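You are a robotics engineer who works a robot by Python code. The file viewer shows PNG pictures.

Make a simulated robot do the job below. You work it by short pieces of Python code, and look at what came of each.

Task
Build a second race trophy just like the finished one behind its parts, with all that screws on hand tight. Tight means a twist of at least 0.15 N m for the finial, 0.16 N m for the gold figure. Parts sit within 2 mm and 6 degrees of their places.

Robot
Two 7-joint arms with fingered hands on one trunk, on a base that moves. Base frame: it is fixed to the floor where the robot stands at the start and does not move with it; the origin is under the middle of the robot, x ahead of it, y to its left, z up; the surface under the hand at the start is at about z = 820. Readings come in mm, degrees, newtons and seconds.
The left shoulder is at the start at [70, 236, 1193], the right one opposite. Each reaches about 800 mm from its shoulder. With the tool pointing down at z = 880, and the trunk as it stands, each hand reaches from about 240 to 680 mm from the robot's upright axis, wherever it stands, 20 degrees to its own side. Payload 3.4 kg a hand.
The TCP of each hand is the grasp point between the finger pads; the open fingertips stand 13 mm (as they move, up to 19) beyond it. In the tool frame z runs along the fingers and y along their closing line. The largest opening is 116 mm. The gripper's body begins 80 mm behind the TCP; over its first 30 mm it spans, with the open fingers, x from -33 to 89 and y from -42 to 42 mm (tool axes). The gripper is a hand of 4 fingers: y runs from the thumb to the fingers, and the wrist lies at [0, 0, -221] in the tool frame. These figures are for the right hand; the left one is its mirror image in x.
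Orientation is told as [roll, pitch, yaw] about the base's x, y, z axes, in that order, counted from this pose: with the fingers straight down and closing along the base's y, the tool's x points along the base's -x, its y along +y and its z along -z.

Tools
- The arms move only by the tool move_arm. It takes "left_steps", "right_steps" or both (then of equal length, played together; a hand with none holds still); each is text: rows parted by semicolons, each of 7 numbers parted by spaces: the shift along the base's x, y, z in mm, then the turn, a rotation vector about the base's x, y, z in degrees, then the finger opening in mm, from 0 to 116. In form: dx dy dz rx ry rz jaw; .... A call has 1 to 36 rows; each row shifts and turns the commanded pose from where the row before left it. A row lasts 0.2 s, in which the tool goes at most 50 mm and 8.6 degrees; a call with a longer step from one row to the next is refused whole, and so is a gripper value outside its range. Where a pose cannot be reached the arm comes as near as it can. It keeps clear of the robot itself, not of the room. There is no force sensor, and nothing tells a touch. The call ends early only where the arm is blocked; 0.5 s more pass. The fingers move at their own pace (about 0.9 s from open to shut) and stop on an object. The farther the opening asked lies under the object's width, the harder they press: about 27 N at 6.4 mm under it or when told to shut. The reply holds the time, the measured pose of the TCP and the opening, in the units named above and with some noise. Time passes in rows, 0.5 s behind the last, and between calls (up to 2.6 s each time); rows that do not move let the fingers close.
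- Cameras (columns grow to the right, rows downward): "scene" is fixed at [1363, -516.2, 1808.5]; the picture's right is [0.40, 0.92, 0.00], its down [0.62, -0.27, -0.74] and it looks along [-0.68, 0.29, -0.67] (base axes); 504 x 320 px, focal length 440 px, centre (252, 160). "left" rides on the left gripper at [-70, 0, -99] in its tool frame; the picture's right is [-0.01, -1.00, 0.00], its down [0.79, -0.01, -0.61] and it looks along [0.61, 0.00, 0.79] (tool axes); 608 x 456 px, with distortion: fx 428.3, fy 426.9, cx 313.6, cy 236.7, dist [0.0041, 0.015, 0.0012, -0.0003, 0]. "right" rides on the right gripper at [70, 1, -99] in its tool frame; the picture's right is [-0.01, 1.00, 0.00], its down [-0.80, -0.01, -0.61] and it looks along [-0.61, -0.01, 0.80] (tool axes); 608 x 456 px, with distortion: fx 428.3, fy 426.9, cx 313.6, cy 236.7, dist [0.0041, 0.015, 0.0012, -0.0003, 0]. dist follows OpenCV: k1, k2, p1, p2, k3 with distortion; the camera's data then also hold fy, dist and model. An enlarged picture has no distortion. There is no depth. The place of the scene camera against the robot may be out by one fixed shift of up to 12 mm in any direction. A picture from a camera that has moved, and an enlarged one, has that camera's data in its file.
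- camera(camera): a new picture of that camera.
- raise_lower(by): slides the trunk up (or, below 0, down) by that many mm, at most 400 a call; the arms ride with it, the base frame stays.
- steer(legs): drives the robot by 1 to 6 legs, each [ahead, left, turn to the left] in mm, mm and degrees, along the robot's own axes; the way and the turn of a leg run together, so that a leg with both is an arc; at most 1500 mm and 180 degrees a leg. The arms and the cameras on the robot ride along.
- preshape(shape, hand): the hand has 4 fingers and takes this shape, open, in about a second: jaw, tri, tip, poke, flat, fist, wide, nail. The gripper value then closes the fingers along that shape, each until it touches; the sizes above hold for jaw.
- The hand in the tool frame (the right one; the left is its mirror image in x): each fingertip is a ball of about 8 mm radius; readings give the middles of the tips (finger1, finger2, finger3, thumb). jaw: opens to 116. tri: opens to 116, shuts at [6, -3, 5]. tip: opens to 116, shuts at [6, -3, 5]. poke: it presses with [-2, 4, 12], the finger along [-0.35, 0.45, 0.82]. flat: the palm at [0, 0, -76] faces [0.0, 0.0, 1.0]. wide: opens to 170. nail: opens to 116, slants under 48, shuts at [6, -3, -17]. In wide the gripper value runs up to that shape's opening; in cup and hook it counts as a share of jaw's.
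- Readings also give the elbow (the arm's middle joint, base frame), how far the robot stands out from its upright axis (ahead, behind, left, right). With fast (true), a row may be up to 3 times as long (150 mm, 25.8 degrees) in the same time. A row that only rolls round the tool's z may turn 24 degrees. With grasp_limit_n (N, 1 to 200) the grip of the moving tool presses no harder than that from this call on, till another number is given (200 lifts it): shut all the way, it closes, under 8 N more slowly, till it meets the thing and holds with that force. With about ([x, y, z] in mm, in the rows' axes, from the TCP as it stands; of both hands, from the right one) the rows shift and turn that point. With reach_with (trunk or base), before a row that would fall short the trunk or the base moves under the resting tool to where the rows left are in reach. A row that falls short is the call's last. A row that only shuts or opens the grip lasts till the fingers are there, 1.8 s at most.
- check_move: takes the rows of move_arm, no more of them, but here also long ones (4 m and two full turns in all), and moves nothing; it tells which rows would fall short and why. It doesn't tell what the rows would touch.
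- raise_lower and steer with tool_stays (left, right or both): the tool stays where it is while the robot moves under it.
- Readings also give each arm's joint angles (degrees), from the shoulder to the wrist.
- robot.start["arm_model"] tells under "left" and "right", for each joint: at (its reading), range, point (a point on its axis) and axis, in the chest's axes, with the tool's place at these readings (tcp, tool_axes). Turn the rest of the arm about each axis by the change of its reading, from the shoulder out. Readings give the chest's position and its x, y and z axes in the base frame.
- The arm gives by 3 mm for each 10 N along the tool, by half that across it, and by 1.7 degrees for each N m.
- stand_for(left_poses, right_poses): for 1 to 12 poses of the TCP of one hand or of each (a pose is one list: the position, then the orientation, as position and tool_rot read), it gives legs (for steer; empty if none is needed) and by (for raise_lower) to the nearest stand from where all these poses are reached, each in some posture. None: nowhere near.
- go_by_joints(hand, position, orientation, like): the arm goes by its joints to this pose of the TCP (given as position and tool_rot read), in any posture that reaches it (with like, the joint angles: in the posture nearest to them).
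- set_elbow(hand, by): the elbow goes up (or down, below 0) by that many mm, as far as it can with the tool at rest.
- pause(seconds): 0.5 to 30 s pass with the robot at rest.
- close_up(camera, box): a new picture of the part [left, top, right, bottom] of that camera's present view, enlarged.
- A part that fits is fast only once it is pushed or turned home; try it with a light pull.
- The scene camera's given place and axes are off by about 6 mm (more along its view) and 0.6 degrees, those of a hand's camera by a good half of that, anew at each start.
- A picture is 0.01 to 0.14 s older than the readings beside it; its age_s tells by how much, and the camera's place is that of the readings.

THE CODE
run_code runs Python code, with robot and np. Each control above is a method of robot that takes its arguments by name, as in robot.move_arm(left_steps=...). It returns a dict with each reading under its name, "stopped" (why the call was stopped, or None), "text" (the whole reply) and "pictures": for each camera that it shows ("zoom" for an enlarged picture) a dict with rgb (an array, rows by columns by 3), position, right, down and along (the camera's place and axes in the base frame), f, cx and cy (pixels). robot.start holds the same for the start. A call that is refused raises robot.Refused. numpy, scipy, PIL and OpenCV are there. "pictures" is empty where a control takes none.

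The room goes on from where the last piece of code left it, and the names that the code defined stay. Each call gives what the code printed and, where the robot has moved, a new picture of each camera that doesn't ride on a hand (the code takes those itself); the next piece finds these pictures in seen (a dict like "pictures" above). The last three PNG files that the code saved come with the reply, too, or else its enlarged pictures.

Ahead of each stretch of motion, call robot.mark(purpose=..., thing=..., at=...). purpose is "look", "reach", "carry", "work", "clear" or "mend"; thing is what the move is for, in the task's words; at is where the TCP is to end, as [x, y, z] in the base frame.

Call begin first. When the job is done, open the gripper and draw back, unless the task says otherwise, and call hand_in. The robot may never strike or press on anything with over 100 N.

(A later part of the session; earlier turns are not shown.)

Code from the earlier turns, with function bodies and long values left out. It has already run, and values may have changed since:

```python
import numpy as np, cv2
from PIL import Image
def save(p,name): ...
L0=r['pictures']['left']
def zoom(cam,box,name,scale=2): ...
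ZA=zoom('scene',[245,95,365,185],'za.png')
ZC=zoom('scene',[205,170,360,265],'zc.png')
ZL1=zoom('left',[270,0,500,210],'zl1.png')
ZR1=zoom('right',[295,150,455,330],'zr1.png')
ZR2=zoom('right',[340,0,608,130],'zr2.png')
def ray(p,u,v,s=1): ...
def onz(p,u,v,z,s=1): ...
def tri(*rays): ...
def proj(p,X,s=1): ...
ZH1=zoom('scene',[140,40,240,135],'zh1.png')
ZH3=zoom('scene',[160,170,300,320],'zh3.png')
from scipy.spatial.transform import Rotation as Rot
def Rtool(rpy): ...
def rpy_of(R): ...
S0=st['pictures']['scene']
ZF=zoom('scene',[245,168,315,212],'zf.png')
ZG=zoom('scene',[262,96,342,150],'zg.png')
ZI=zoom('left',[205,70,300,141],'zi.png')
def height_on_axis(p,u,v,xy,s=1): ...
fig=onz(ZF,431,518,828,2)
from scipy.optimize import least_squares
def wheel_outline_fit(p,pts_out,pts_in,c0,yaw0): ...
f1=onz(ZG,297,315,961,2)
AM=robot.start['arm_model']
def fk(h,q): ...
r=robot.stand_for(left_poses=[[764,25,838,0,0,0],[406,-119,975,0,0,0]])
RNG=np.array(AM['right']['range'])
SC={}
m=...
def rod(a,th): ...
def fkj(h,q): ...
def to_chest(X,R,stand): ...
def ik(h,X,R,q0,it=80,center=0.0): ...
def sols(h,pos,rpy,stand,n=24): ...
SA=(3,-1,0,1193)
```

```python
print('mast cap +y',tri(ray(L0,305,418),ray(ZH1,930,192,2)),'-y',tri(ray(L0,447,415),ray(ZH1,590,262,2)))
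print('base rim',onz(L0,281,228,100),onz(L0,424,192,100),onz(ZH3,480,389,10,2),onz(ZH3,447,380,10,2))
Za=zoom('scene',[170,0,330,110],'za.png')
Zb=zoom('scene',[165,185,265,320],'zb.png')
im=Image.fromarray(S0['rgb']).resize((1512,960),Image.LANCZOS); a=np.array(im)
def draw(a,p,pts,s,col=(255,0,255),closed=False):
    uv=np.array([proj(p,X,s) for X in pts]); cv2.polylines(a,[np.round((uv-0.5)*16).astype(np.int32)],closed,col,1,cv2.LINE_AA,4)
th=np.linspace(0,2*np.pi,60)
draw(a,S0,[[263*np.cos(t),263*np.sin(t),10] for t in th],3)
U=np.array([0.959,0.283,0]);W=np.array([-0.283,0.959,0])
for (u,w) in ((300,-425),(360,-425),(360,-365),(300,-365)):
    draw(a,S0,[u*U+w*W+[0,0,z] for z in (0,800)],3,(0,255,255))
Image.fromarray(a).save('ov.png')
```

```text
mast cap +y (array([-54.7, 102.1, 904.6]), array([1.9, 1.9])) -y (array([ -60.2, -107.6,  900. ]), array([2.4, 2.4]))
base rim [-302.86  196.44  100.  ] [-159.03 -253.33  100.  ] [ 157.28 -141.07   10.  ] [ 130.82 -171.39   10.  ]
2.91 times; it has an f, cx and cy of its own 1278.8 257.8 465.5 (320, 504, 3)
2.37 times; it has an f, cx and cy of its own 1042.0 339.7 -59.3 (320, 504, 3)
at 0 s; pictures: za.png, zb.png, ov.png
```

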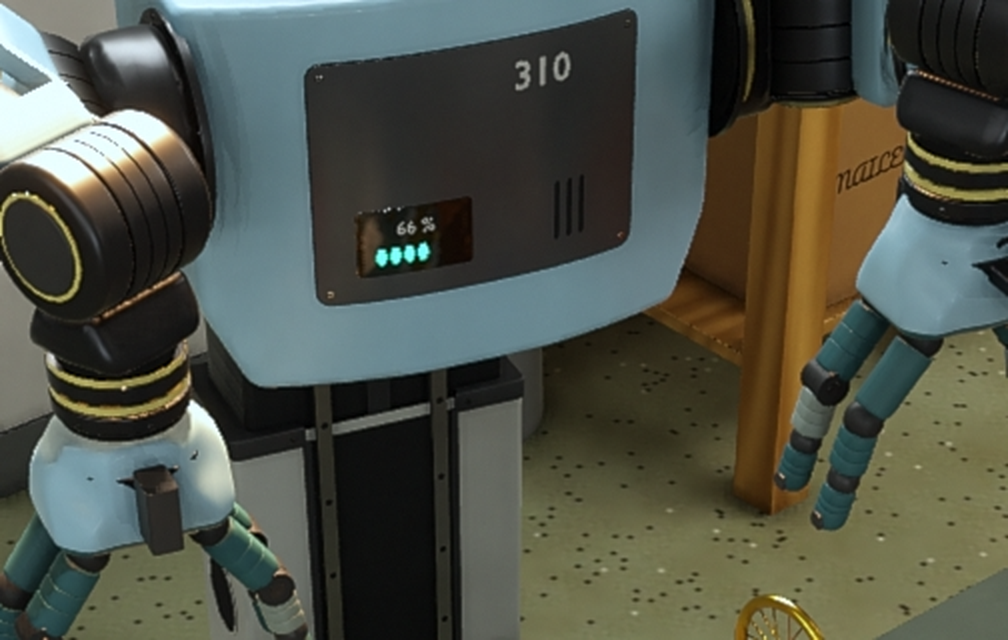

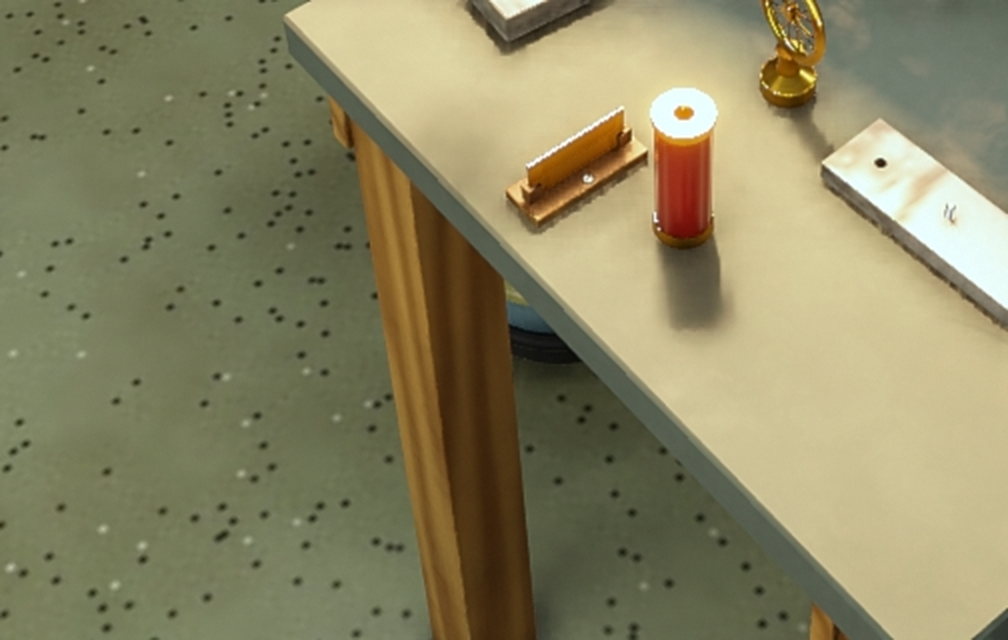

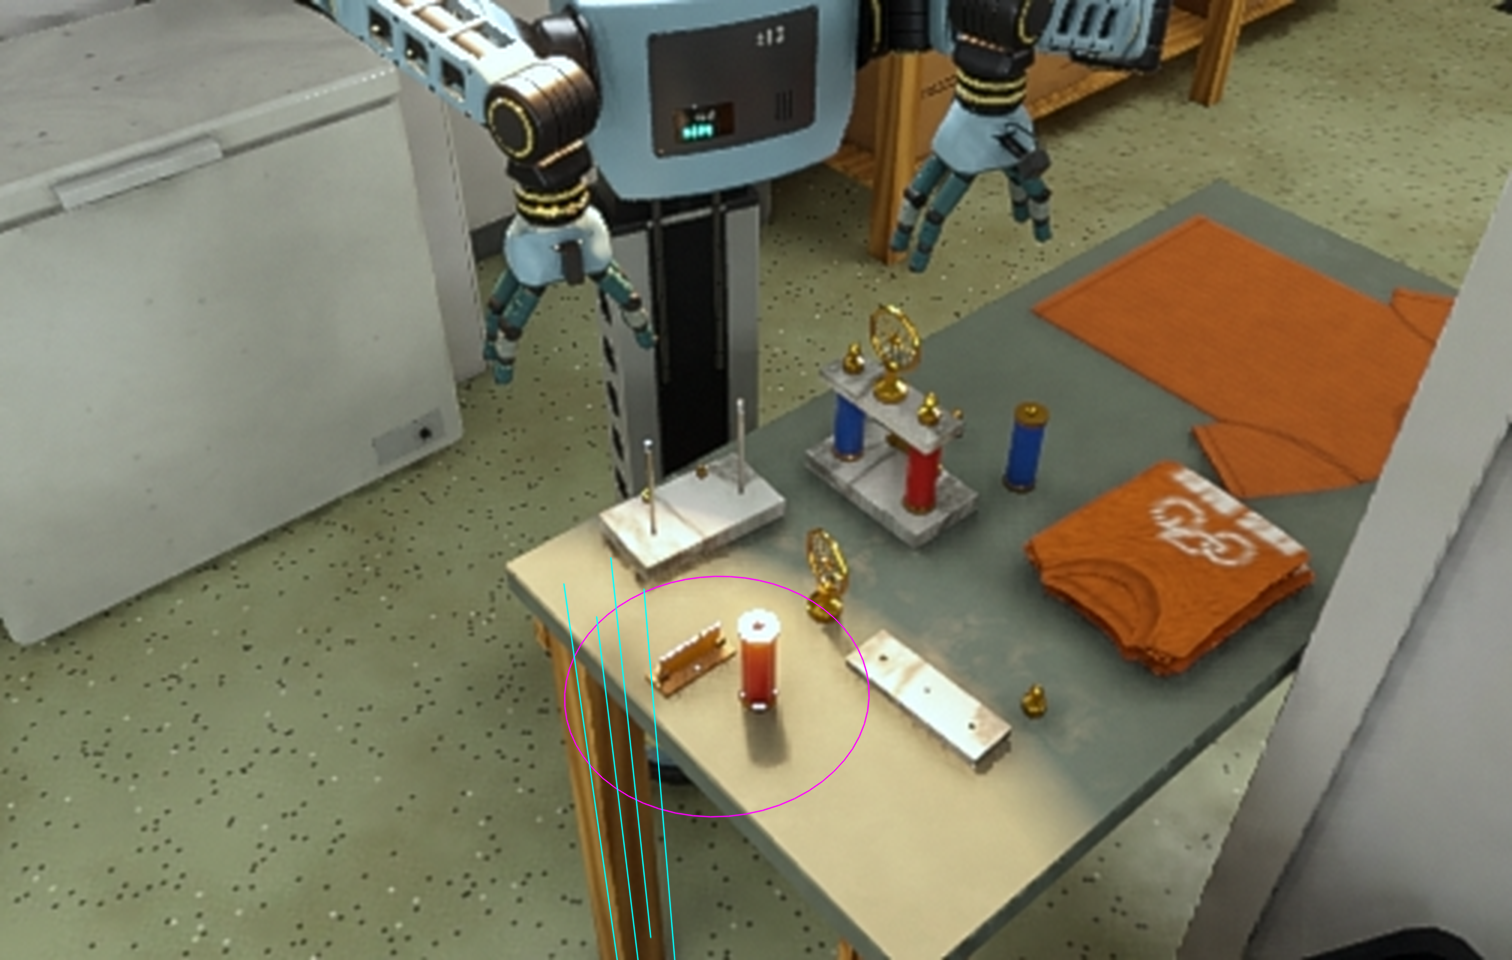

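```python
def nat(h,pos,rpy,stand,q0=None):
    X,R=to_chest(pos,Rtool(rpy),stand)
    best=None
    for j7 in (-120,0,120):
        q,e,a,el=ik(h,X,R,[70,40,-80,80,-95,85,j7] if q0 is None else q0,it=120,center=8)
        if best is None or e+a<best[1]+best[2]-0.05: best=(q,e,a,el)
    return best
steps=[('right','plate pick',[589,-247,862],106),('right','plate put',[371,-183,880],102),('right','plate hov',[371,-183,1000],102),('right','red pick',[647,-204,905],100),('right','red up',[630,-200,1010],100),('right','red hov',[406,-119,1075],100),('right','red put',[406,-119,930],100),
('left','blue pick',[486,181,905],60),('left','blue hov',[428,-227,1075],60),('left','blue put',[428,-227,930],60),('left','top pick',[713,-62,840],19),('left','top hov',[417,-173,1000],102),('left','fin1',[387,154,840],100),('left','fin2',[764,25,840],100),('left','scrL',[406,-119,980],0),('left','scrR',[428,-227,980],0),('right','scrR',[428,-227,980],100),('right','fig',[574,-100,900],176),('right','figscr',[417,-173,1040],100),('left','fig',[574,-100,900],0),('left','figscr',[417,-173,1040],0)]
for S in ((135,-25,-15,1193),(135,-25,-15,1243)):
    print(S)
    for h,nm,pos,yaw in steps:
        q,e,a,el=nat(h,pos,[0,0,yaw],S); print(f'{h:5s} {nm:10s}',q.round(0),round(e,1),round(a,1),el.round(0))
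```

```text
(135, -25, -15, 1193)
right plate pick [ 81.  27. -98.  85. -97.  78.  28.] 0.0 0.0 [ 319. -336.  -42.]
right plate put  [  82.   40. -105.  137. -109.   81.   72.] 0.0 0.0 [ 291. -391.  -37.]
right plate hov  [107.  41. -98. 141. -79.  82.  71.] 0.0 0.0 [ 282. -394.   64.]
right red pick   [ 86.  12. -98.  65. -90.  81.  29.] 0.0 0.0 [ 340. -264.  -20.]
right red up     [ 101.   15. -100.   73.  -77.   87.   32.] 0.0 0.0 [ 334. -279.   50.]
right red hov    [119.  25. -94. 124. -63.  83.  71.] 0.0 0.0 [ 294. -324.  127.]
right red put    [  96.   23. -103.  127.  -92.   78.   79.] 0.0 0.0 [ 329. -315.   24.]
left  blue pick  [  47.   92.  -65.  144. -103.   79.   38.] 0.0 0.0 [ 86. 511.  -1.]
left  blue hov   [117.  -5. -95.  87. -63.  84.  75.] 0.0 0.0 [309. 184. 120.]
left  blue put   [  93.   -6. -100.   90.  -86.   79.   81.] 0.0 0.0 [336. 181.  12.]
left  top pick   [ 78.  17. -95.  58. -96.  77. -14.] 0.0 0.0 [330. 290. -59.]
left  top hov    [108.   4. -98. 106. -75.  79. 126.] 0.0 0.0 [330. 230.  81.]
left  fin1       [  26.   90.  -72.  144. -133.   74.   98.] 85.9 12.2 [ 88. 510. -22.]
left  fin2       [ 77.  24. -92.  52. -94.  77.  53.] 0.0 0.0 [321. 324. -59.]
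left  scrL       [ 106.   14. -100.  120.  -79.   77.   29.] 0.0 0.0 [330. 275.  70.]
left  scrR       [102.  -6. -99.  91. -78.  80.  20.] 0.0 0.0 [331. 182.  53.]
right scrR       [100.  47. -99. 131. -85.  85.  58.] 0.0 0.0 [ 271. -416.   35.]
right fig        [  88.    7. -100.   82.  -91.   79.  -25.] 0.0 0.0 [ 341. -240.  -15.]
right figscr     [113.  36. -97. 129. -71.  84.  66.] 0.0 0.0 [ 287. -373.   92.]
left  fig        [  88.   23. -100.   96.  -93.   79.   -2.] 0.0 0.0 [329. 318. -14.]
left  figscr     [114.   5. -96. 105. -68.  80.  22.] 0.0 0.0 [320. 232. 109.]
(135, -25, -15, 1243)
right plate pick [  74.   25.  -97.   80. -102.   74.   26.] 0.0 0.0 [ 316. -327.  -72.]
right plate put  [  72.   40. -105.  133. -119.   80.   70.] 0.0 0.0 [ 281. -389.  -78.]
right plate hov  [  97.   41. -101.  141.  -91.   81.   73.] 0.0 0.0 [ 292. -392.   25.]
right red pick   [ 80.  10. -97.  61. -95.  78.  27.] 0.0 0.0 [ 336. -256.  -51.]
right red up     [ 95.  15. -99.  74. -83.  84.  33.] 0.0 0.0 [ 338. -281.   18.]
right red hov    [112.  24. -97. 127. -72.  80.  75.] 0.0 0.0 [ 309. -321.   97.]
right red put    [  87.   22. -106.  125. -102.   78.   79.] 0.0 0.0 [ 330. -314.  -20.]
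left  blue pick  [  41.   88.  -70.  140. -113.   73.   40.] 0.0 0.0 [ 98. 509. -20.]
left  blue hov   [109.  -5. -97.  90. -70.  82.  78.] 0.0 0.0 [322. 183.  87.]
left  blue put   [  85.   -6. -102.   88.  -95.   79.   80.] 0.0 0.0 [334. 179. -31.]
left  top pick   [ 72.  13. -94.  50. -99.  73. -17.] 0.0 0.0 [325. 272. -87.]
left  top hov    [  99.    4. -101.  106.  -84.   78.  128.] 0.0 0.0 [339. 227.  41.]
left  fin1       [  23.   81.  -78.  144. -142.   71.   99.] 18.1 2.5 [101. 502. -63.]
left  fin2       [ 71.  20. -91.  42. -97.  72.  49.] 0.0 0.0 [320. 302. -86.]
left  scrL       [  97.   13. -103.  120.  -89.   76.   31.] 0.0 0.0 [338. 271.  29.]
left  scrR       [  93.   -6. -100.   90.  -86.   79.   21.] 0.0 0.0 [336. 181.  12.]
right scrR       [ 91.  47. -99. 130. -95.  83.  59.] 0.0 0.0 [ 275. -415.   -2.]
right fig        [  80.    6. -100.   79.  -97.   77.  -27.] 0.0 0.0 [ 337. -235.  -50.]
right figscr     [105.  36. -99. 130. -81.  82.  68.] 0.0 0.0 [ 298. -372.   58.]
left  fig        [  80.   22. -100.   92.  -99.   77.   -3.] 0.0 0.0 [327. 313. -48.]
left  figscr     [106.   4. -99. 106. -76.  78.  24.] 0.0 0.0 [332. 229.  73.]
at 0 s; pictures: none, as the robot has not moved
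```

```python
LOG=[]
def keep(r):
    global last
    last=r; LOG.append({k:v for k,v in r.items() if k not in('pictures','text')})
    return r
def show(r,hands=('left','right')):
    keep(r)
    print('t',r.get('clock'),'stopped:',r['stopped'],'| base',r.get('robot x, y, heading'),'chest',r.get('chest position'))
    for h in hands:
        print(' ',h,r[h+'_position'],r[h+'_tool_rot'],'open',r[h+'_opening'],'q',r[h+'_joint angles'],'\n     tips',r[h+'_fingertips'])
    return r
robot.mark(purpose='reach',thing='name plate',at=[589,-247,862])
r=show(robot.raise_lower(by=50))
r=show(robot.steer(legs=[[135,-7,-15]])); print(r['text'])
L1=robot.camera(camera='left')['pictures']['left']; save(L1,'l1.png')
R1=robot.camera(camera='right')['pictures']['right']; save(R1,'r1.png')
```

```text
t 1.3 stopped: None | base [2.2, -1.2, 0.1] chest [3.0, -1.3, 1242.8]
  left [465.9, 94.5, 1192.6] [0.1, 0.1, -0.1] open 116.0 q [101.5, 27.5, -73.8, 89.3, -79.5, 111.3, -24.8] 
     tips [[-19.1, 66.1, 4.6], [18.9, 66.2, 5.8], [18.8, -66.0, 4.7], [-19.0, -65.8, 4.7]]
  right [426.1, -291.4, 1156.4] [0.1, 0.0, -0.1] open 115.9 q [-15.4, 136.9, 20.6, 108.9, -47.1, 75.8, 118.6] 
     tips [[19.4, 65.4, 4.7], [-18.8, 65.6, 5.0], [-18.7, -65.9, 5.1], [19.2, -66.4, 5.0]]
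t 3.5 stopped: None | base [129.8, -20.8, -14.9] chest [133.4, -24.8, 1243.2]
  left [604.9, -53.3, 1195.1] [0.1, 0.1, -15.0] open 116.0 q [101.5, 27.5, -73.8, 89.3, -79.4, 111.3, -24.8] 
     tips [[-19.1, 66.1, 4.6], [18.9, 66.2, 5.8], [18.8, -66.0, 4.7], [-19.0, -65.8, 4.7]]
  right [466.8, -415.6, 1157.7] [0.1, 0.2, -14.9] open 115.9 q [-15.4, 136.9, 20.6, 109.0, -47.1, 75.8, 118.7] 
     tips [[19.4, 65.4, 4.7], [-18.8, 65.6, 5.0], [-18.7, -65.9, 5.1], [19.2, -66.4, 5.0]]
clock: 3.5
left_position: [604.9, -53.3, 1195.1]
left_tool_rot: [0.1, 0.1, -15.0]
left_opening: 116.0
left_shape: jaw
left_fingertips: [[-19.1, 66.1, 4.6], [18.9, 66.2, 5.8], [18.8, -66.0, 4.7], [-19.0, -65.8, 4.7]]
left_joint angles: [101.5, 27.5, -73.8, 89.3, -79.4, 111.3, -24.8]
left_elbow: [525.2, 218.7, 1300.8]
right_position: [466.8, -415.6, 1157.7]
right_tool_rot: [0.1, 0.2, -14.9]
right_opening: 115.9
right_shape: jaw
right_fingertips: [[19.4, 65.4, 4.7], [-18.8, 65.6, 5.0], [-18.7, -65.9, 5.1], [19.2, -66.4, 5.0]]
right_joint angles: [-15.4, 136.9, 20.6, 109.0, -47.1, 75.8, 118.7]
right_elbow: [168.7, -465.2, 1433.6]
trunk travel left (down, up): [-749.0, 191.0]
robot x, y, heading: [129.8, -20.8, -14.9]
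stands out: [560.0, 263.0, 409.0, 493.0]
chest position: [133.4, -24.8, 1243.2]
chest axes: [[0.966, -0.2586, -0.0019], [0.2586, 0.966, 0.0005], [0.0017, -0.0009, 1.0]]
at 4 s; pictures: scene, l1.png, r1.png
```

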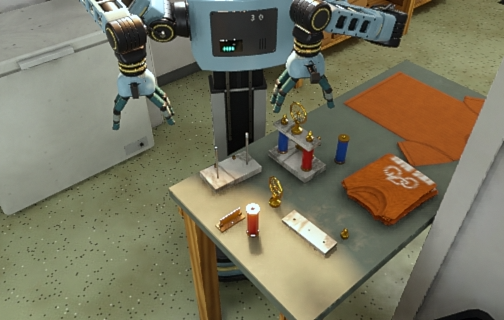

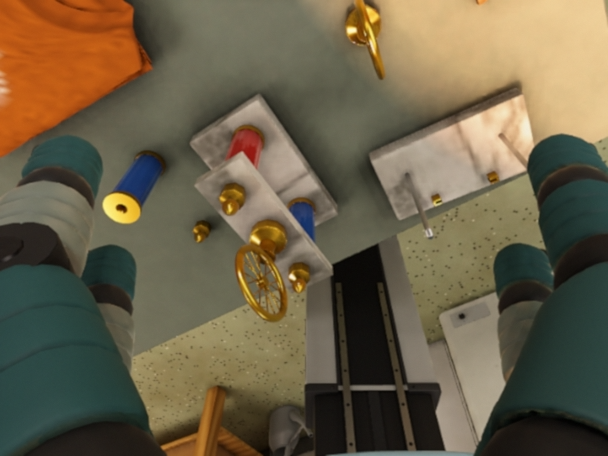

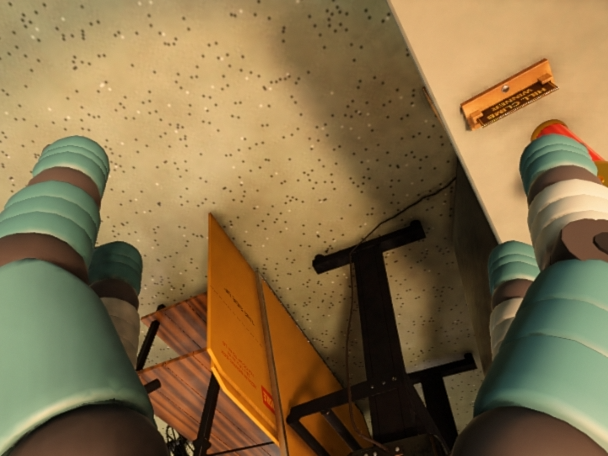

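```python
ZL2=zoom('left',[360,80,560,250],'zl2.png')
ZL3=zoom('left',[415,150,517,226],'zl3.png')
ZR3=zoom('right',[455,50,565,135],'zr3.png')
```

```text
2.66 times; it has an f, cx and cy of its own 1140.7 -85.2 418.9 (454, 608, 3)
5.96 times; it has an f, cx and cy of its own 2550.9 -603.1 518.5 (454, 608, 3)
5.33 times; it has an f, cx and cy of its own 2281.4 -739.9 997.1 (454, 608, 3)
at 4 s; pictures: zl2.png, zl3.png, zr3.png
```

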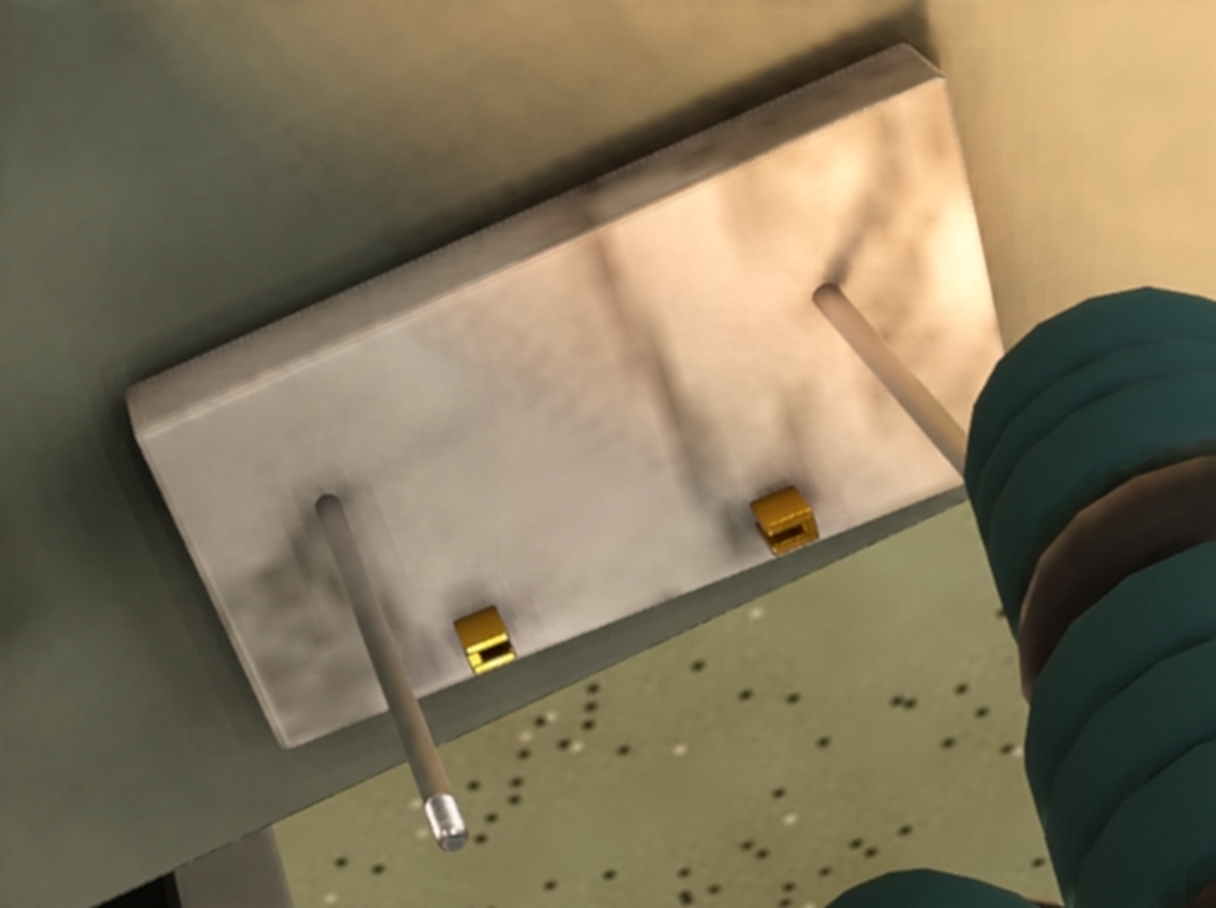

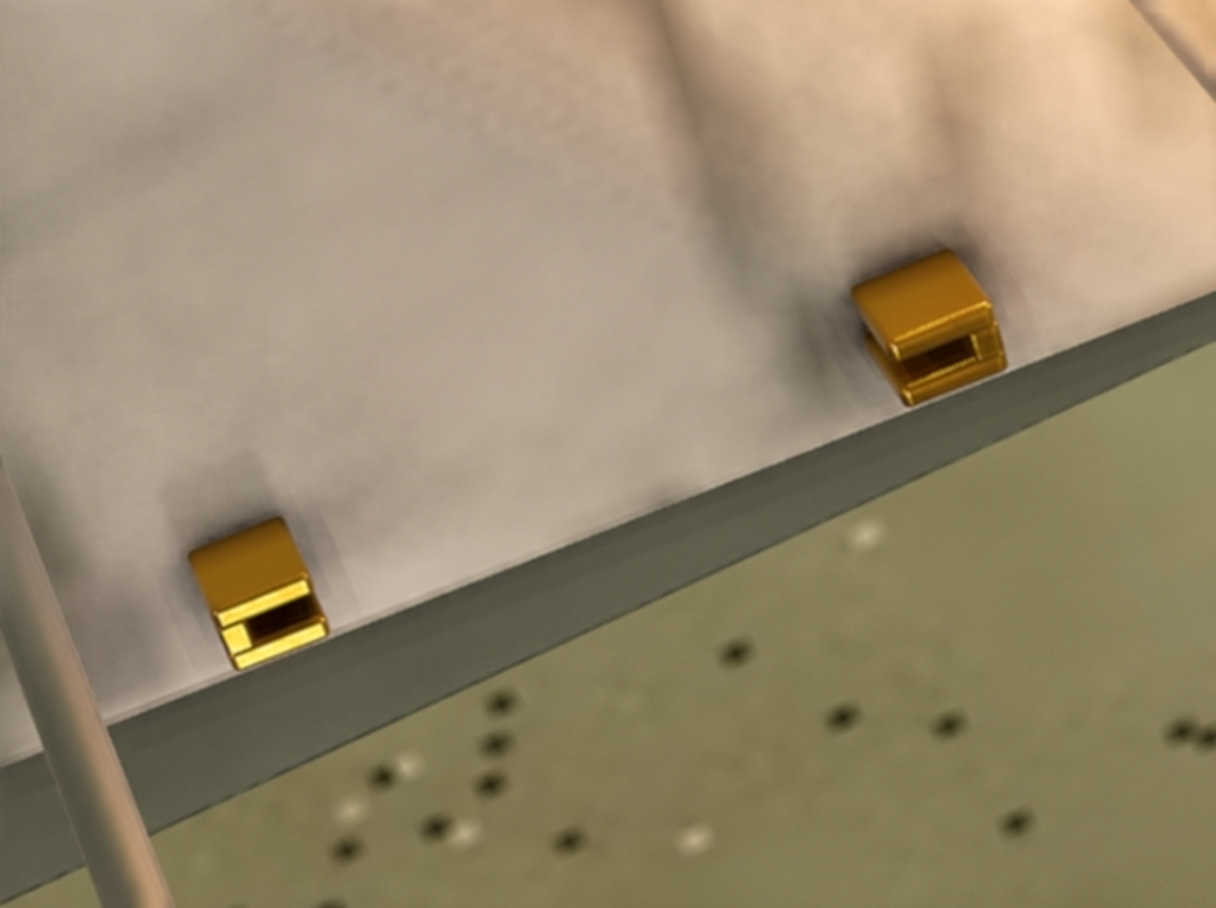

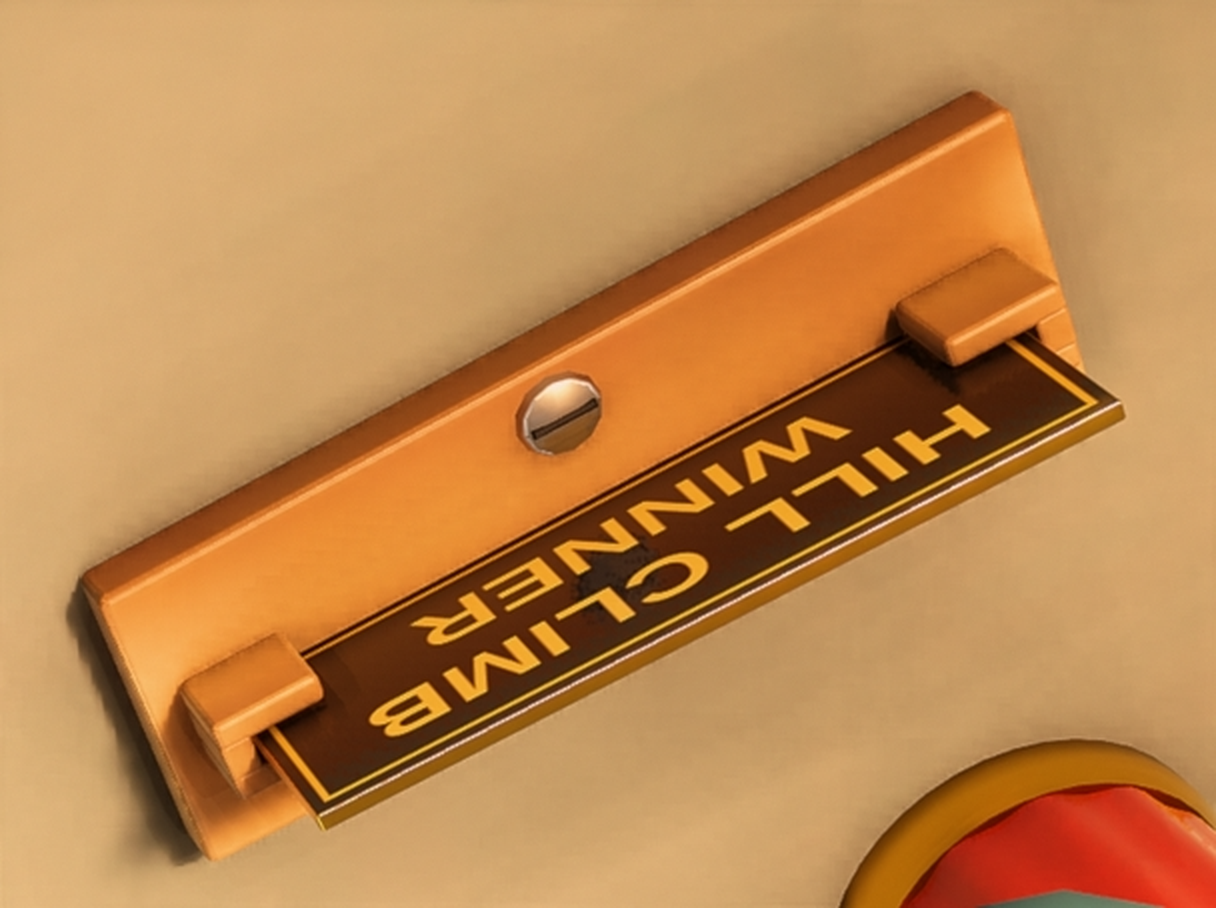

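```python
ZL4=zoom('left',[90,85,350,330],'zl4.png')
ZL5=zoom('left',[310,0,420,85],'zl5.png')
ZS1=zoom('scene',[196,128,268,196],'zs1.png')
```

```text
1.85 times; it has an f, cx and cy of its own 792.0 476.5 281.4 (454, 608, 3)
5.34 times; it has an f, cx and cy of its own 2288.2 29.5 1267.7 (454, 608, 3)
4.71 times; it has an f, cx and cy of its own 2068.7 346.1 150.6 (320, 504, 3)
at 4 s; pictures: zl4.png, zl5.png, zs1.png
```

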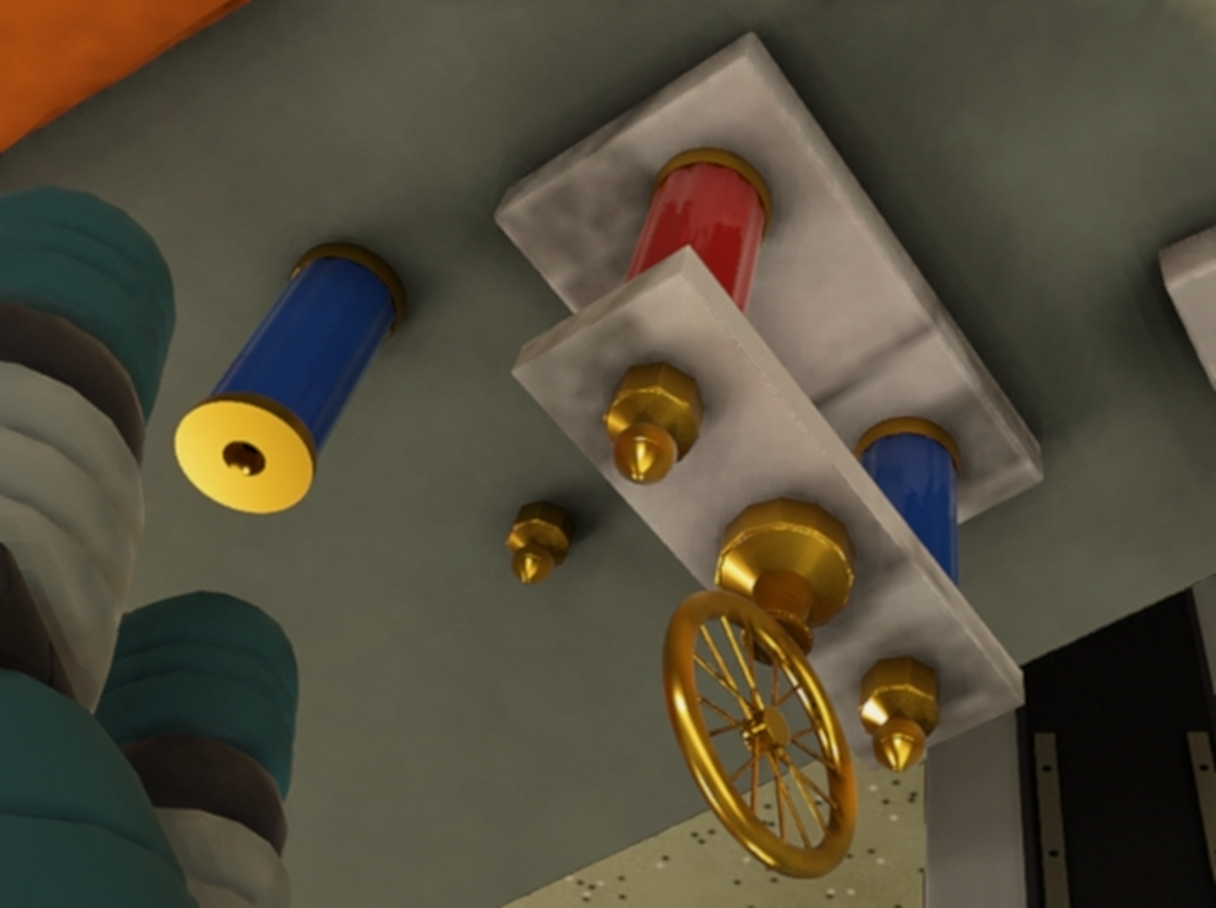

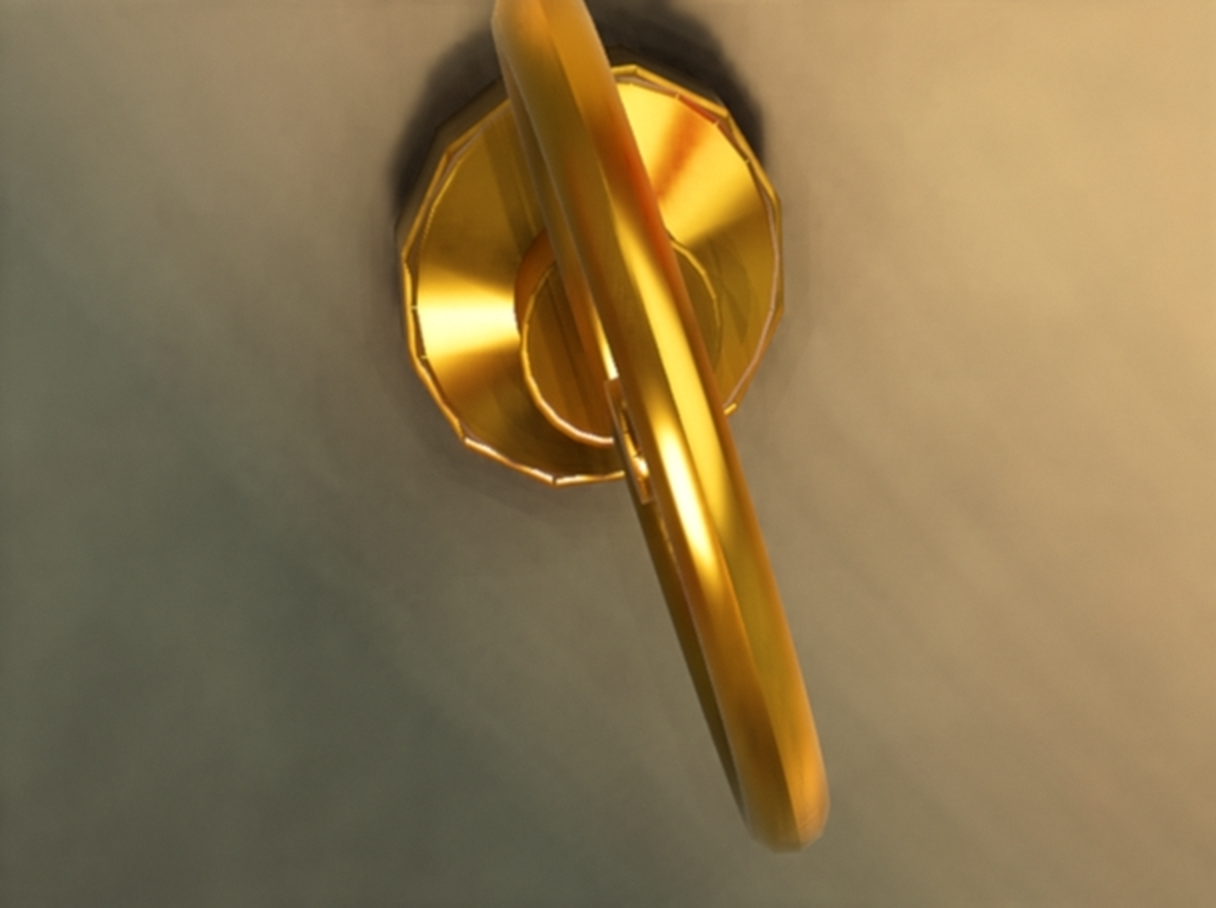

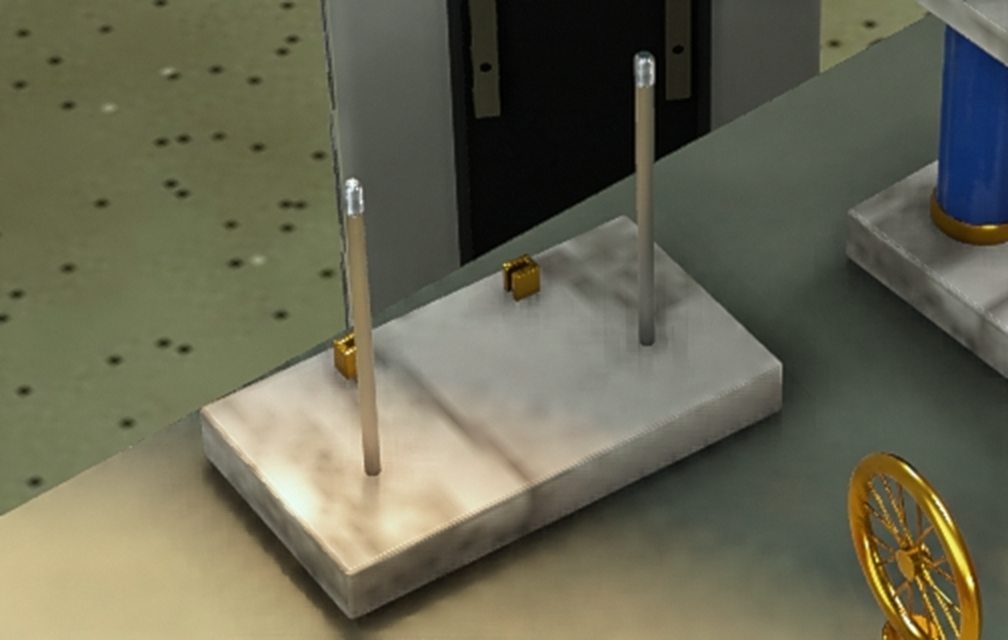

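```python
OBS=[]
def ob(cam,p,s,**pts):
    for n,(u,v) in pts.items(): OBS.append((cam,p,n,u,v,s))
ob('scene',ZS1,2,rRt=(353,182),rLt=(644,56),rRb=(373,470),rLb=(647,341),bBR=(352,573),bBL=(782,363),bFL=(625,216),bFR=(201,411),cL=(521,262))
ob('scene',ZC,2,redT=(312,262),npR=(97,336),npL=(228,257),tp1=(501,331))
ob('scene',ZG,2,mfN=(303,220),mfF=(604,420),mtNB=(163,320),mtFB=(591,618),mtFF=(732,535),f1t=(705,479))
ob('scene',ZA,2,bluT=(781,300),mbFB=(505,594),mbFF=(654,496),mbNB=(245,397))
ob('scene',ZF,2,figF=(432,478))
ob('right',ZR2,2,rRt=(422,402),rRb=(267,166),rLb=(935,20),bBR=(116,403),bBL=(1104,198))
ob('right',ZR1,2,redT=(773,764),npR=(356,370),npL=(711,284),tp1=(1118,476))
ob('right',ZR3,2,npR=(321,822),npL=(1123,409))
ob('left',ZL1,2,bBL=(1135,252),bFL=(1113,661),mfN=(785,800),mfF=(665,46),mtNB=(909,782))
ob('left',ZI,2,f1t=(503,605))
ob('left',L0,1,bluT=(181.5,3.5))
ob('left',ZL2,2,rLt=(454,842),rLb=(328,505),rRb=(826,295),bBL=(141,438),bBR=(944,77),bFL=(288,748))
ob('left',ZL3,2,cL=(274,625),cR=(947,353))
ob('left',ZL4,2,bluT=(244,458),f1t=(529,577),mfF=(640,474),mfN=(899,766),mtNB=(1023,703),mtFB=(686,265),mtFF=(513,372),mbFB=(746,59),mbFF=(495,218),mbNB=(1042,478))
ob('left',ZL5,2,figF=(592,277))
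CAL={'scene':np.zeros(6),'left':np.zeros(6),'right':np.zeros(6)}
def corr(p,c):
    B=np.array([p['right'],p['down'],p['along']],float).T
    u,_,vt=np.linalg.svd(B); B=u@vt
    B2=B@Rot.from_rotvec(np.radians(c[3:])).as_matrix()
    q={k:v for k,v in p.items()}; q['position']=np.array(p['position'])+B@c[:3]; q['right'],q['down'],q['along']=B2.T
    return q
def pkey(cam,p): return (cam,tuple(np.round(p['position'],1)))
VERT=[('rRt','rRb'),('rLt','rLb')]
LEVEL=[['rRb','rLb','bBR','bBL','bFL','bFR'],['rRt','rLt'],['npR','npL'],['cL','cR'],['mfN','mfF'],['mtNB','mtFB','mtFF'],['mbFB','mbFF','mbNB','bBR'],['redT','bluT']]
PT={}; POSE={}
def BA(verbose=True):
    global PT,CAL,POSE
    names=sorted({o[2] for o in OBS}); keys=sorted({pkey(o[0],o[1]) for o in OBS if o[0]!='scene'})
    X0=[]
    for n in names:
        rs=[ray(o[1],o[3],o[4],o[5]) for o in OBS if o[2]==n]
        if n in PT: X0.append(PT[n])
        elif len(rs)>1: X0.append(tri(*rs)[0])
        else: o,d=rs[0]; X0.append(o+d*(860-o[2])/d[2])
    cams=['scene','left','right']; ni={n:i for i,n in enumerate(names)}; ki={k:i for i,k in enumerate(keys)}
    x0=np.r_[np.concatenate([CAL[c] for c in cams]),np.zeros(6*len(keys)),np.ravel(X0)]
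    def res(x,detail=False):
        C=x[:18].reshape(3,6); Pz=x[18:18+6*len(keys)].reshape(-1,6); X=x[18+6*len(keys):].reshape(-1,3); out=[]; cache={}
        for cam,p,n,u,v,s in OBS:
            if id(p) not in cache:
                c=C[cams.index(cam)]+(Pz[ki[pkey(cam,p)]] if cam!='scene' else 0); cache[id(p)]=corr(p,c)
            q=cache[id(p)]; d=np.linalg.norm(X[ni[n]]-q['position'])
            e=(proj(q,X[ni[n]],s)-[u,v])/s/q['f']*d
            sig=np.hypot(0.25,0.6*d/q['f']); out+=list(e/sig)
            if detail and np.linalg.norm(e)>2*sig: print('  big',cam,n,e.round(2))
        out+=list(C[0]/[7,7,9,.5,.5,.5])+list(C[1]/[2.5,2.5,3.5,.3,.3,.3])+list(C[2]/[2.5,2.5,3.5,.3,.3,.3])
        out+=list((Pz/[.7,.7,.7,.08,.08,.08]).ravel())
        for a,b in VERT:
            if a in ni and b in ni: out+=list((X[ni[a]]-X[ni[b]])[:2]/0.1)
        for g in LEVEL:
            g=[n for n in g if n in ni]; out+=[(X[ni[n],2]-X[ni[g[0]],2])/0.2 for n in g[1:]]
        return np.array(out)
    r=least_squares(res,x0,loss='soft_l1',f_scale=2); x=r.x
    res(x,verbose); cov=np.linalg.pinv(r.jac.T@r.jac); sd=np.sqrt(np.diag(cov))
    for i,c in enumerate(cams): CAL[c]=x[6*i:6*i+6]; print(c,CAL[c],'+-',sd[6*i:6*i+6])
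    POSE={k:x[18+6*i:24+6*i] for k,i in ki.items()}
    X=x[18+6*len(keys):].reshape(-1,3); PT={n:X[i] for n,i in ni.items()}
    if verbose: print({n:PT[n].round(1).tolist() for n in names}); print('cost',r.cost,len(r.fun)-len(x))
def C(cam,p): return corr(p,CAL[cam]+POSE.get(pkey(cam,p),0))
BA()
```

```text
big scene mbFB [ 0.62 -1.46]
  big left bBL [-0.67 -0.74]
  big left f1t [-0.59  0.82]
scene [ 2.61  3.76  5.28 -0.12 -0.01 -0.05] +- [3.83 3.77 5.53 0.15 0.16 0.15]
left [ 0.03 -1.04 -0.77  0.37  0.    0.63] +- [2.03 2.19 2.38 0.17 0.15 0.18]
right [ 0.54 -1.56 -5.82 -0.06 -0.13 -0.41] +- [1.75 2.03 2.59 0.15 0.16 0.18]
{'bBL': [434.9, -79.1, 844.4], 'bBR': [470.1, -247.1, 844.1], 'bFL': [343.6, -98.8, 844.3], 'bFR': [379.8, -267.3, 844.3], 'bluT': [489.6, 181.0, 920.9], 'cL': [366.8, -146.4, 857.4], 'cR': [381.5, -212.5, 857.4], 'f1t': [385.5, 157.5, 854.2], 'figF': [576.0, -98.2, 832.0], 'mbFB': [536.4, 24.3, 844.1], 'mbFF': [509.6, 114.6, 844.1], 'mbNB': [373.4, -25.1, 844.0], 'mfF': [496.9, 49.0, 991.4], 'mfN': [391.8, 17.7, 991.4], 'mtFB': [528.8, 30.7, 957.6], 'mtFF': [513.3, 80.5, 957.5], 'mtNB': [375.6, -13.8, 957.5], 'npL': [581.2, -212.1, 858.5], 'npR': [601.5, -280.6, 858.5], 'rLb': [407.3, -116.9, 844.4], 'rLt': [407.3, -116.9, 969.2], 'rRb': [429.2, -224.2, 844.3], 'rRt': [429.2, -224.2, 969.2], 'redT': [649.0, -201.8, 920.9], 'tp1': [648.4, -111.0, 833.5]}
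cost 34.89877283581147 66
at 4 s; pictures: none, as the robot has not moved
```

```python
CMD={h:dict(p=np.array(last[h+'_position'],float),R=Rtool([0,0,last[h+'_tool_rot'][2]]),j=116.) for h in ('left','right')}
def stand():
    c=last['chest position']; a=last['chest axes'][0]; return (c[0],c[1],np.degrees(np.arctan2(a[1],a[0])),c[2])
def yaw_of(h): return rpy_of(CMD[h]['R'])[2]
def dense(h,wps,round_=30,start=None):
    """wps: list of (pos, turn_total_rotvec_deg_from_start, jaw). returns dense array of 7-vectors with rounded corners"""
    s=start or CMD[h]
    P=[np.r_[s['p'],0,0,0,s['j']]]+[np.r_[p,(0,0,t) if np.isscalar(t) else t,j].astype(float) for p,t,j in wps]
    out=[P[0]]; 
    def seg(a,b): 
        for t in np.linspace(0,1,41)[1:]: out.append(a+(b-a)*t)
    cur=P[0]
    for i in range(1,len(P)-1):
        la=np.linalg.norm((P[i]-P[i-1])[:3]); lb=np.linalg.norm((P[i+1]-P[i])[:3])
        rr=round_[i-1] if not np.isscalar(round_) else round_
        a=P[i]+(P[i-1]-P[i])*min(0.5,rr/max(la,1e-6)); b=P[i]+(P[i+1]-P[i])*min(0.5,rr/max(lb,1e-6))
        seg(cur,a)
        for t in np.linspace(0,1,21)[1:]: out.append((1-t)**2*a+2*t*(1-t)*P[i]+t*t*b)
        cur=b
    seg(cur,P[-1]); return np.array(out)
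def cost(D,v,w):
    d=np.diff(D,axis=0); return np.r_[0,np.cumsum(np.maximum(np.maximum(np.linalg.norm(d[:,:3],axis=1)/v,np.linalg.norm(d[:,3:6],axis=1)/w),np.abs(d[:,6])/25)+1e-9)]
def nrows(D,v,w): 
    T=cost(D,v,w)[-1]; return max(1,int(np.ceil(T+(1.5 if T>1.5 else 0))))
def sample(D,n,v,w):
    c=cost(D,v,w); sp=np.ones(n)
    if n>=4: sp[0]=0.5; sp[-1]=0.35; sp[-2]=0.75
    elif n==3: sp[-1]=0.5
    s=np.r_[0,np.cumsum(sp)]/sp.sum()*c[-1]
    return np.array([np.interp(s,c,D[:,k]) for k in range(7)]).T
def to_rows(Q):
    rows=[]
    for a,b in zip(Q[:-1],Q[1:]):
        rv=(Rot.from_rotvec(b[3:6],degrees=True)*Rot.from_rotvec(a[3:6],degrees=True).inv()).as_rotvec(degrees=True)
        rows.append(np.r_[b[:3]-a[:3],rv,b[6]])
    return np.array(rows)
def txt(rows): return '; '.join(' '.join(f'{x:.3f}' for x in r) for r in rows)
def plan(v=45,w=8,round_=30,n=None,**hw):
    Ds={h:dense(h,wp,round_) for h,wp in hw.items()}
    n=n or max(nrows(D,v,w) for D in Ds.values())
    return {h:to_rows(sample(D,n,v,w)) for h,D in Ds.items()}
def check(pl,**kw):
    r=robot.check_move(**{h+'_steps':txt(rw) for h,rw in pl.items()},**kw); print({h:len(x) for h,x in pl.items()},r['text']); return r
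def run(pl,hands=None,**kw):
    r=robot.move_arm(**{h+'_steps':txt(rw) for h,rw in pl.items()},**kw)
    for h,rw in pl.items():
        for x in rw:
            dR=Rot.from_rotvec(x[3:6],degrees=True).as_matrix()
            CMD[h]['p']=CMD[h]['p']+x[:3]; CMD[h]['R']=dR@CMD[h]['R']; CMD[h]['j']=x[6]
    show(r,hands or tuple(pl))
    for h in pl: print('   cmd',h,CMD[h]['p'].round(1),rpy_of(CMD[h]['R']).round(1),'meas-cmd',(np.array(r[h+'_position'])-CMD[h]['p']).round(1))
    extra=[l for l in r['text'].split('\n') if not any(l.startswith(k) for k in r.keys())]
    if extra: print('   ',extra)
    return r
print('slot',onz(C('left',ZL3),247,636,857.4,2),onz(C('left',ZL3),975,346,857.4,2),np.linalg.norm(onz(C('left',ZL3),247,636,857.4,2)-onz(C('left',ZL3),975,346,857.4,2)))
print('slot w',np.linalg.norm(onz(C('left',ZL3),243,622,857.4,2)-onz(C('left',ZL3),253,647,857.4,2)), 'plate th',np.linalg.norm(onz(C('right',ZR3),1119,401,858.5,2)-onz(C('right',ZR3),1126,417,858.5,2)))
print('plate bottom',height_on_axis(C('right',ZR3),600,498,(PT['npL'][:2]+PT['npR'][:2])/2-0.9*U[:2],2))
pl=plan(left=[([540,165,1075],65,70),([495,181,965],75,60)],round_=80); check(pl)
S=stand(); qe=nat('right',[591.3,-246.3,990],[0,0,106.5],S)[0]; q0=np.array(last['right_joint angles']); print(qe)
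Rc=Rot.from_euler('z',S[2],degrees=True).as_matrix()
for t in np.linspace(0,1,11):
    x,R,J,P=fkj('right',q0+(qe-q0)*t); print(round(t,1),(Rc@x+[S[0],S[1],S[3]]).round(0),(Rc@R)[:,2].round(2),(Rc@P[3]+[S[0],S[1],S[3]]).round(0))
```

```text
slot [ 366.41 -143.52  857.4 ] [ 381.61 -215.14  857.4 ] 73.22084710677598
slot w 3.36413916788862 plate th 1.757942310239498
plate bottom [ 590.12 -246.12  830.13]
{'left': 12} every row is in reach
left fingertips at the last pose, as now bent (base frame): [[446.0, 231.0, 960.0], [427.0, 198.0, 960.0], [542.0, 132.0, 959.0], [561.0, 165.0, 959.0]]
[ 92.34  28.21 -98.86  87.82 -87.47  82.38  27.77]
0.0 [ 464. -413. 1160.] [ 0. -0. -1.] [ 168. -463. 1436.]
0.1 [ 447. -480. 1163.] [ 0.1   0.07 -0.99] [ 120. -491. 1405.]
0.2 [ 430. -521. 1142.] [ 0.18  0.15 -0.97] [  88. -513. 1361.]
0.3 [ 426. -533. 1105.] [ 0.23  0.26 -0.94] [  77. -529. 1309.]
0.4 [ 439. -518. 1062.] [ 0.24  0.37 -0.9 ] [  87. -539. 1259.]
0.5 [ 466. -479. 1025.] [ 0.21  0.46 -0.86] [ 117. -542. 1216.]
0.6 [ 499. -424. 1000.] [ 0.15  0.51 -0.85] [ 162. -538. 1188.]
0.7 [ 529. -362.  987.] [ 0.06  0.5  -0.86] [ 215. -525. 1178.]
0.8 [ 553. -306.  982.] [-0.01  0.41 -0.91] [ 270. -503. 1186.]
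0.9 [ 572. -265.  983.] [-0.04  0.24 -0.97] [ 319. -473. 1212.]
1.0 [ 591. -246.  990.] [ 0.  0. -1.] [ 356. -436. 1250.]
at 4 s; pictures: scene
```

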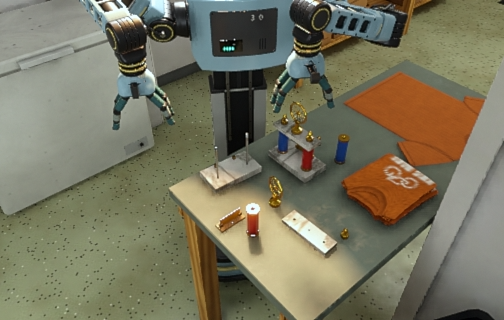

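```python
robot.mark(purpose='reach',thing='blue column',at=[495,181,965])
run(pl)
robot.mark(purpose='reach',thing='name plate',at=[591,-246,985])
r=show(robot.go_by_joints(hand='right',position=[591.3,-246.3,985],orientation=[0,0,106.5],like=[float(x) for x in qe]))
CMD['right']=dict(p=np.array([591.3,-246.3,985]),R=Rtool([0,0,106.5]),j=116.)
L2=robot.camera(camera='left')['pictures']['left']; save(L2,'l2.png')
R2=robot.camera(camera='right')['pictures']['right']; save(R2,'r2.png')
```

```text
t 6.9 stopped: None | base [129.8, -20.8, -14.9] chest [133.6, -24.6, 1244.8]
  left [496.3, 180.5, 965.0] [0.1, 0.0, 60.1] open 59.5 q [83.8, 91.7, -97.8, 142.7, -101.1, 81.4, 36.8] 
     tips [[-18.8, 37.9, 3.9], [18.6, 38.1, 4.6], [19.1, -37.9, 4.2], [-18.8, -38.4, 4.5]]
   cmd left [495. 181. 965.] [ 0.  0. 60.] meas-cmd [ 1.3 -0.5  0. ]
t 11.2 stopped: None | base [129.8, -20.8, -14.9] chest [135.5, -24.3, 1244.0]
  left [496.0, 180.8, 965.0] [0.1, 0.1, 60.1] open 59.8 q [85.5, 91.8, -99.6, 142.9, -101.4, 81.3, 36.9] 
     tips [[-18.8, 37.9, 3.9], [18.6, 38.1, 4.6], [19.1, -37.9, 4.2], [-18.8, -38.4, 4.5]]
  right [590.1, -246.1, 985.2] [0.4, 0.0, 106.6] open 115.9 q [90.7, 28.5, -97.3, 88.5, -89.1, 83.2, 28.3] 
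     tips [[19.4, 65.4, 4.7], [-18.8, 65.6, 5.0], [-18.7, -65.9, 5.1], [19.2, -66.4, 5.0]]
at 11 s; pictures: scene, l2.png, r2.png
```

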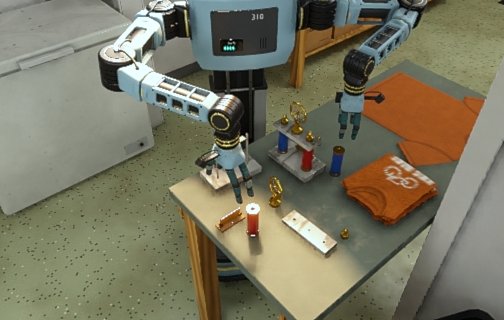

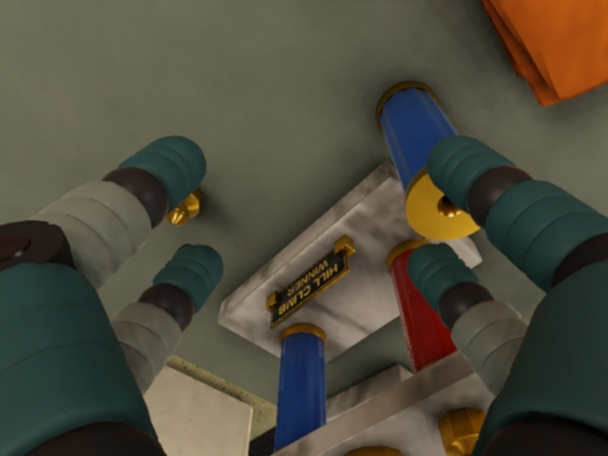

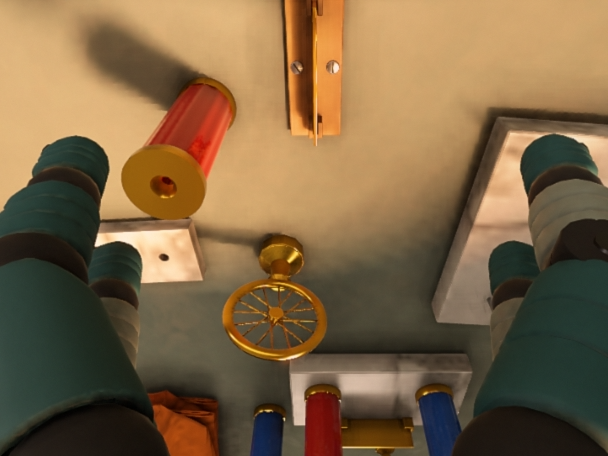

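```python
ZL6=zoom('left',[255,70,515,340],'zl6.png')
ZS2=zoom('scene',[185,90,375,270],'zs2.png')
ZR4=zoom('right',[210,0,420,157],'zr4.png')
print(onz(C('left',L2),448,206,920.9))
```

```text
1.68 times; it has an f, cx and cy of its own 718.6 184.3 280.6 (454, 608, 3)
1.78 times; it has an f, cx and cy of its own 781.5 202.2 124.4 (320, 504, 3)
2.89 times; it has an f, cx and cy of its own 1237.2 299.7 685.4 (454, 608, 3)
[532.25 135.31 920.9 ]
at 11 s; pictures: zl6.png, zs2.png, zr4.png
```

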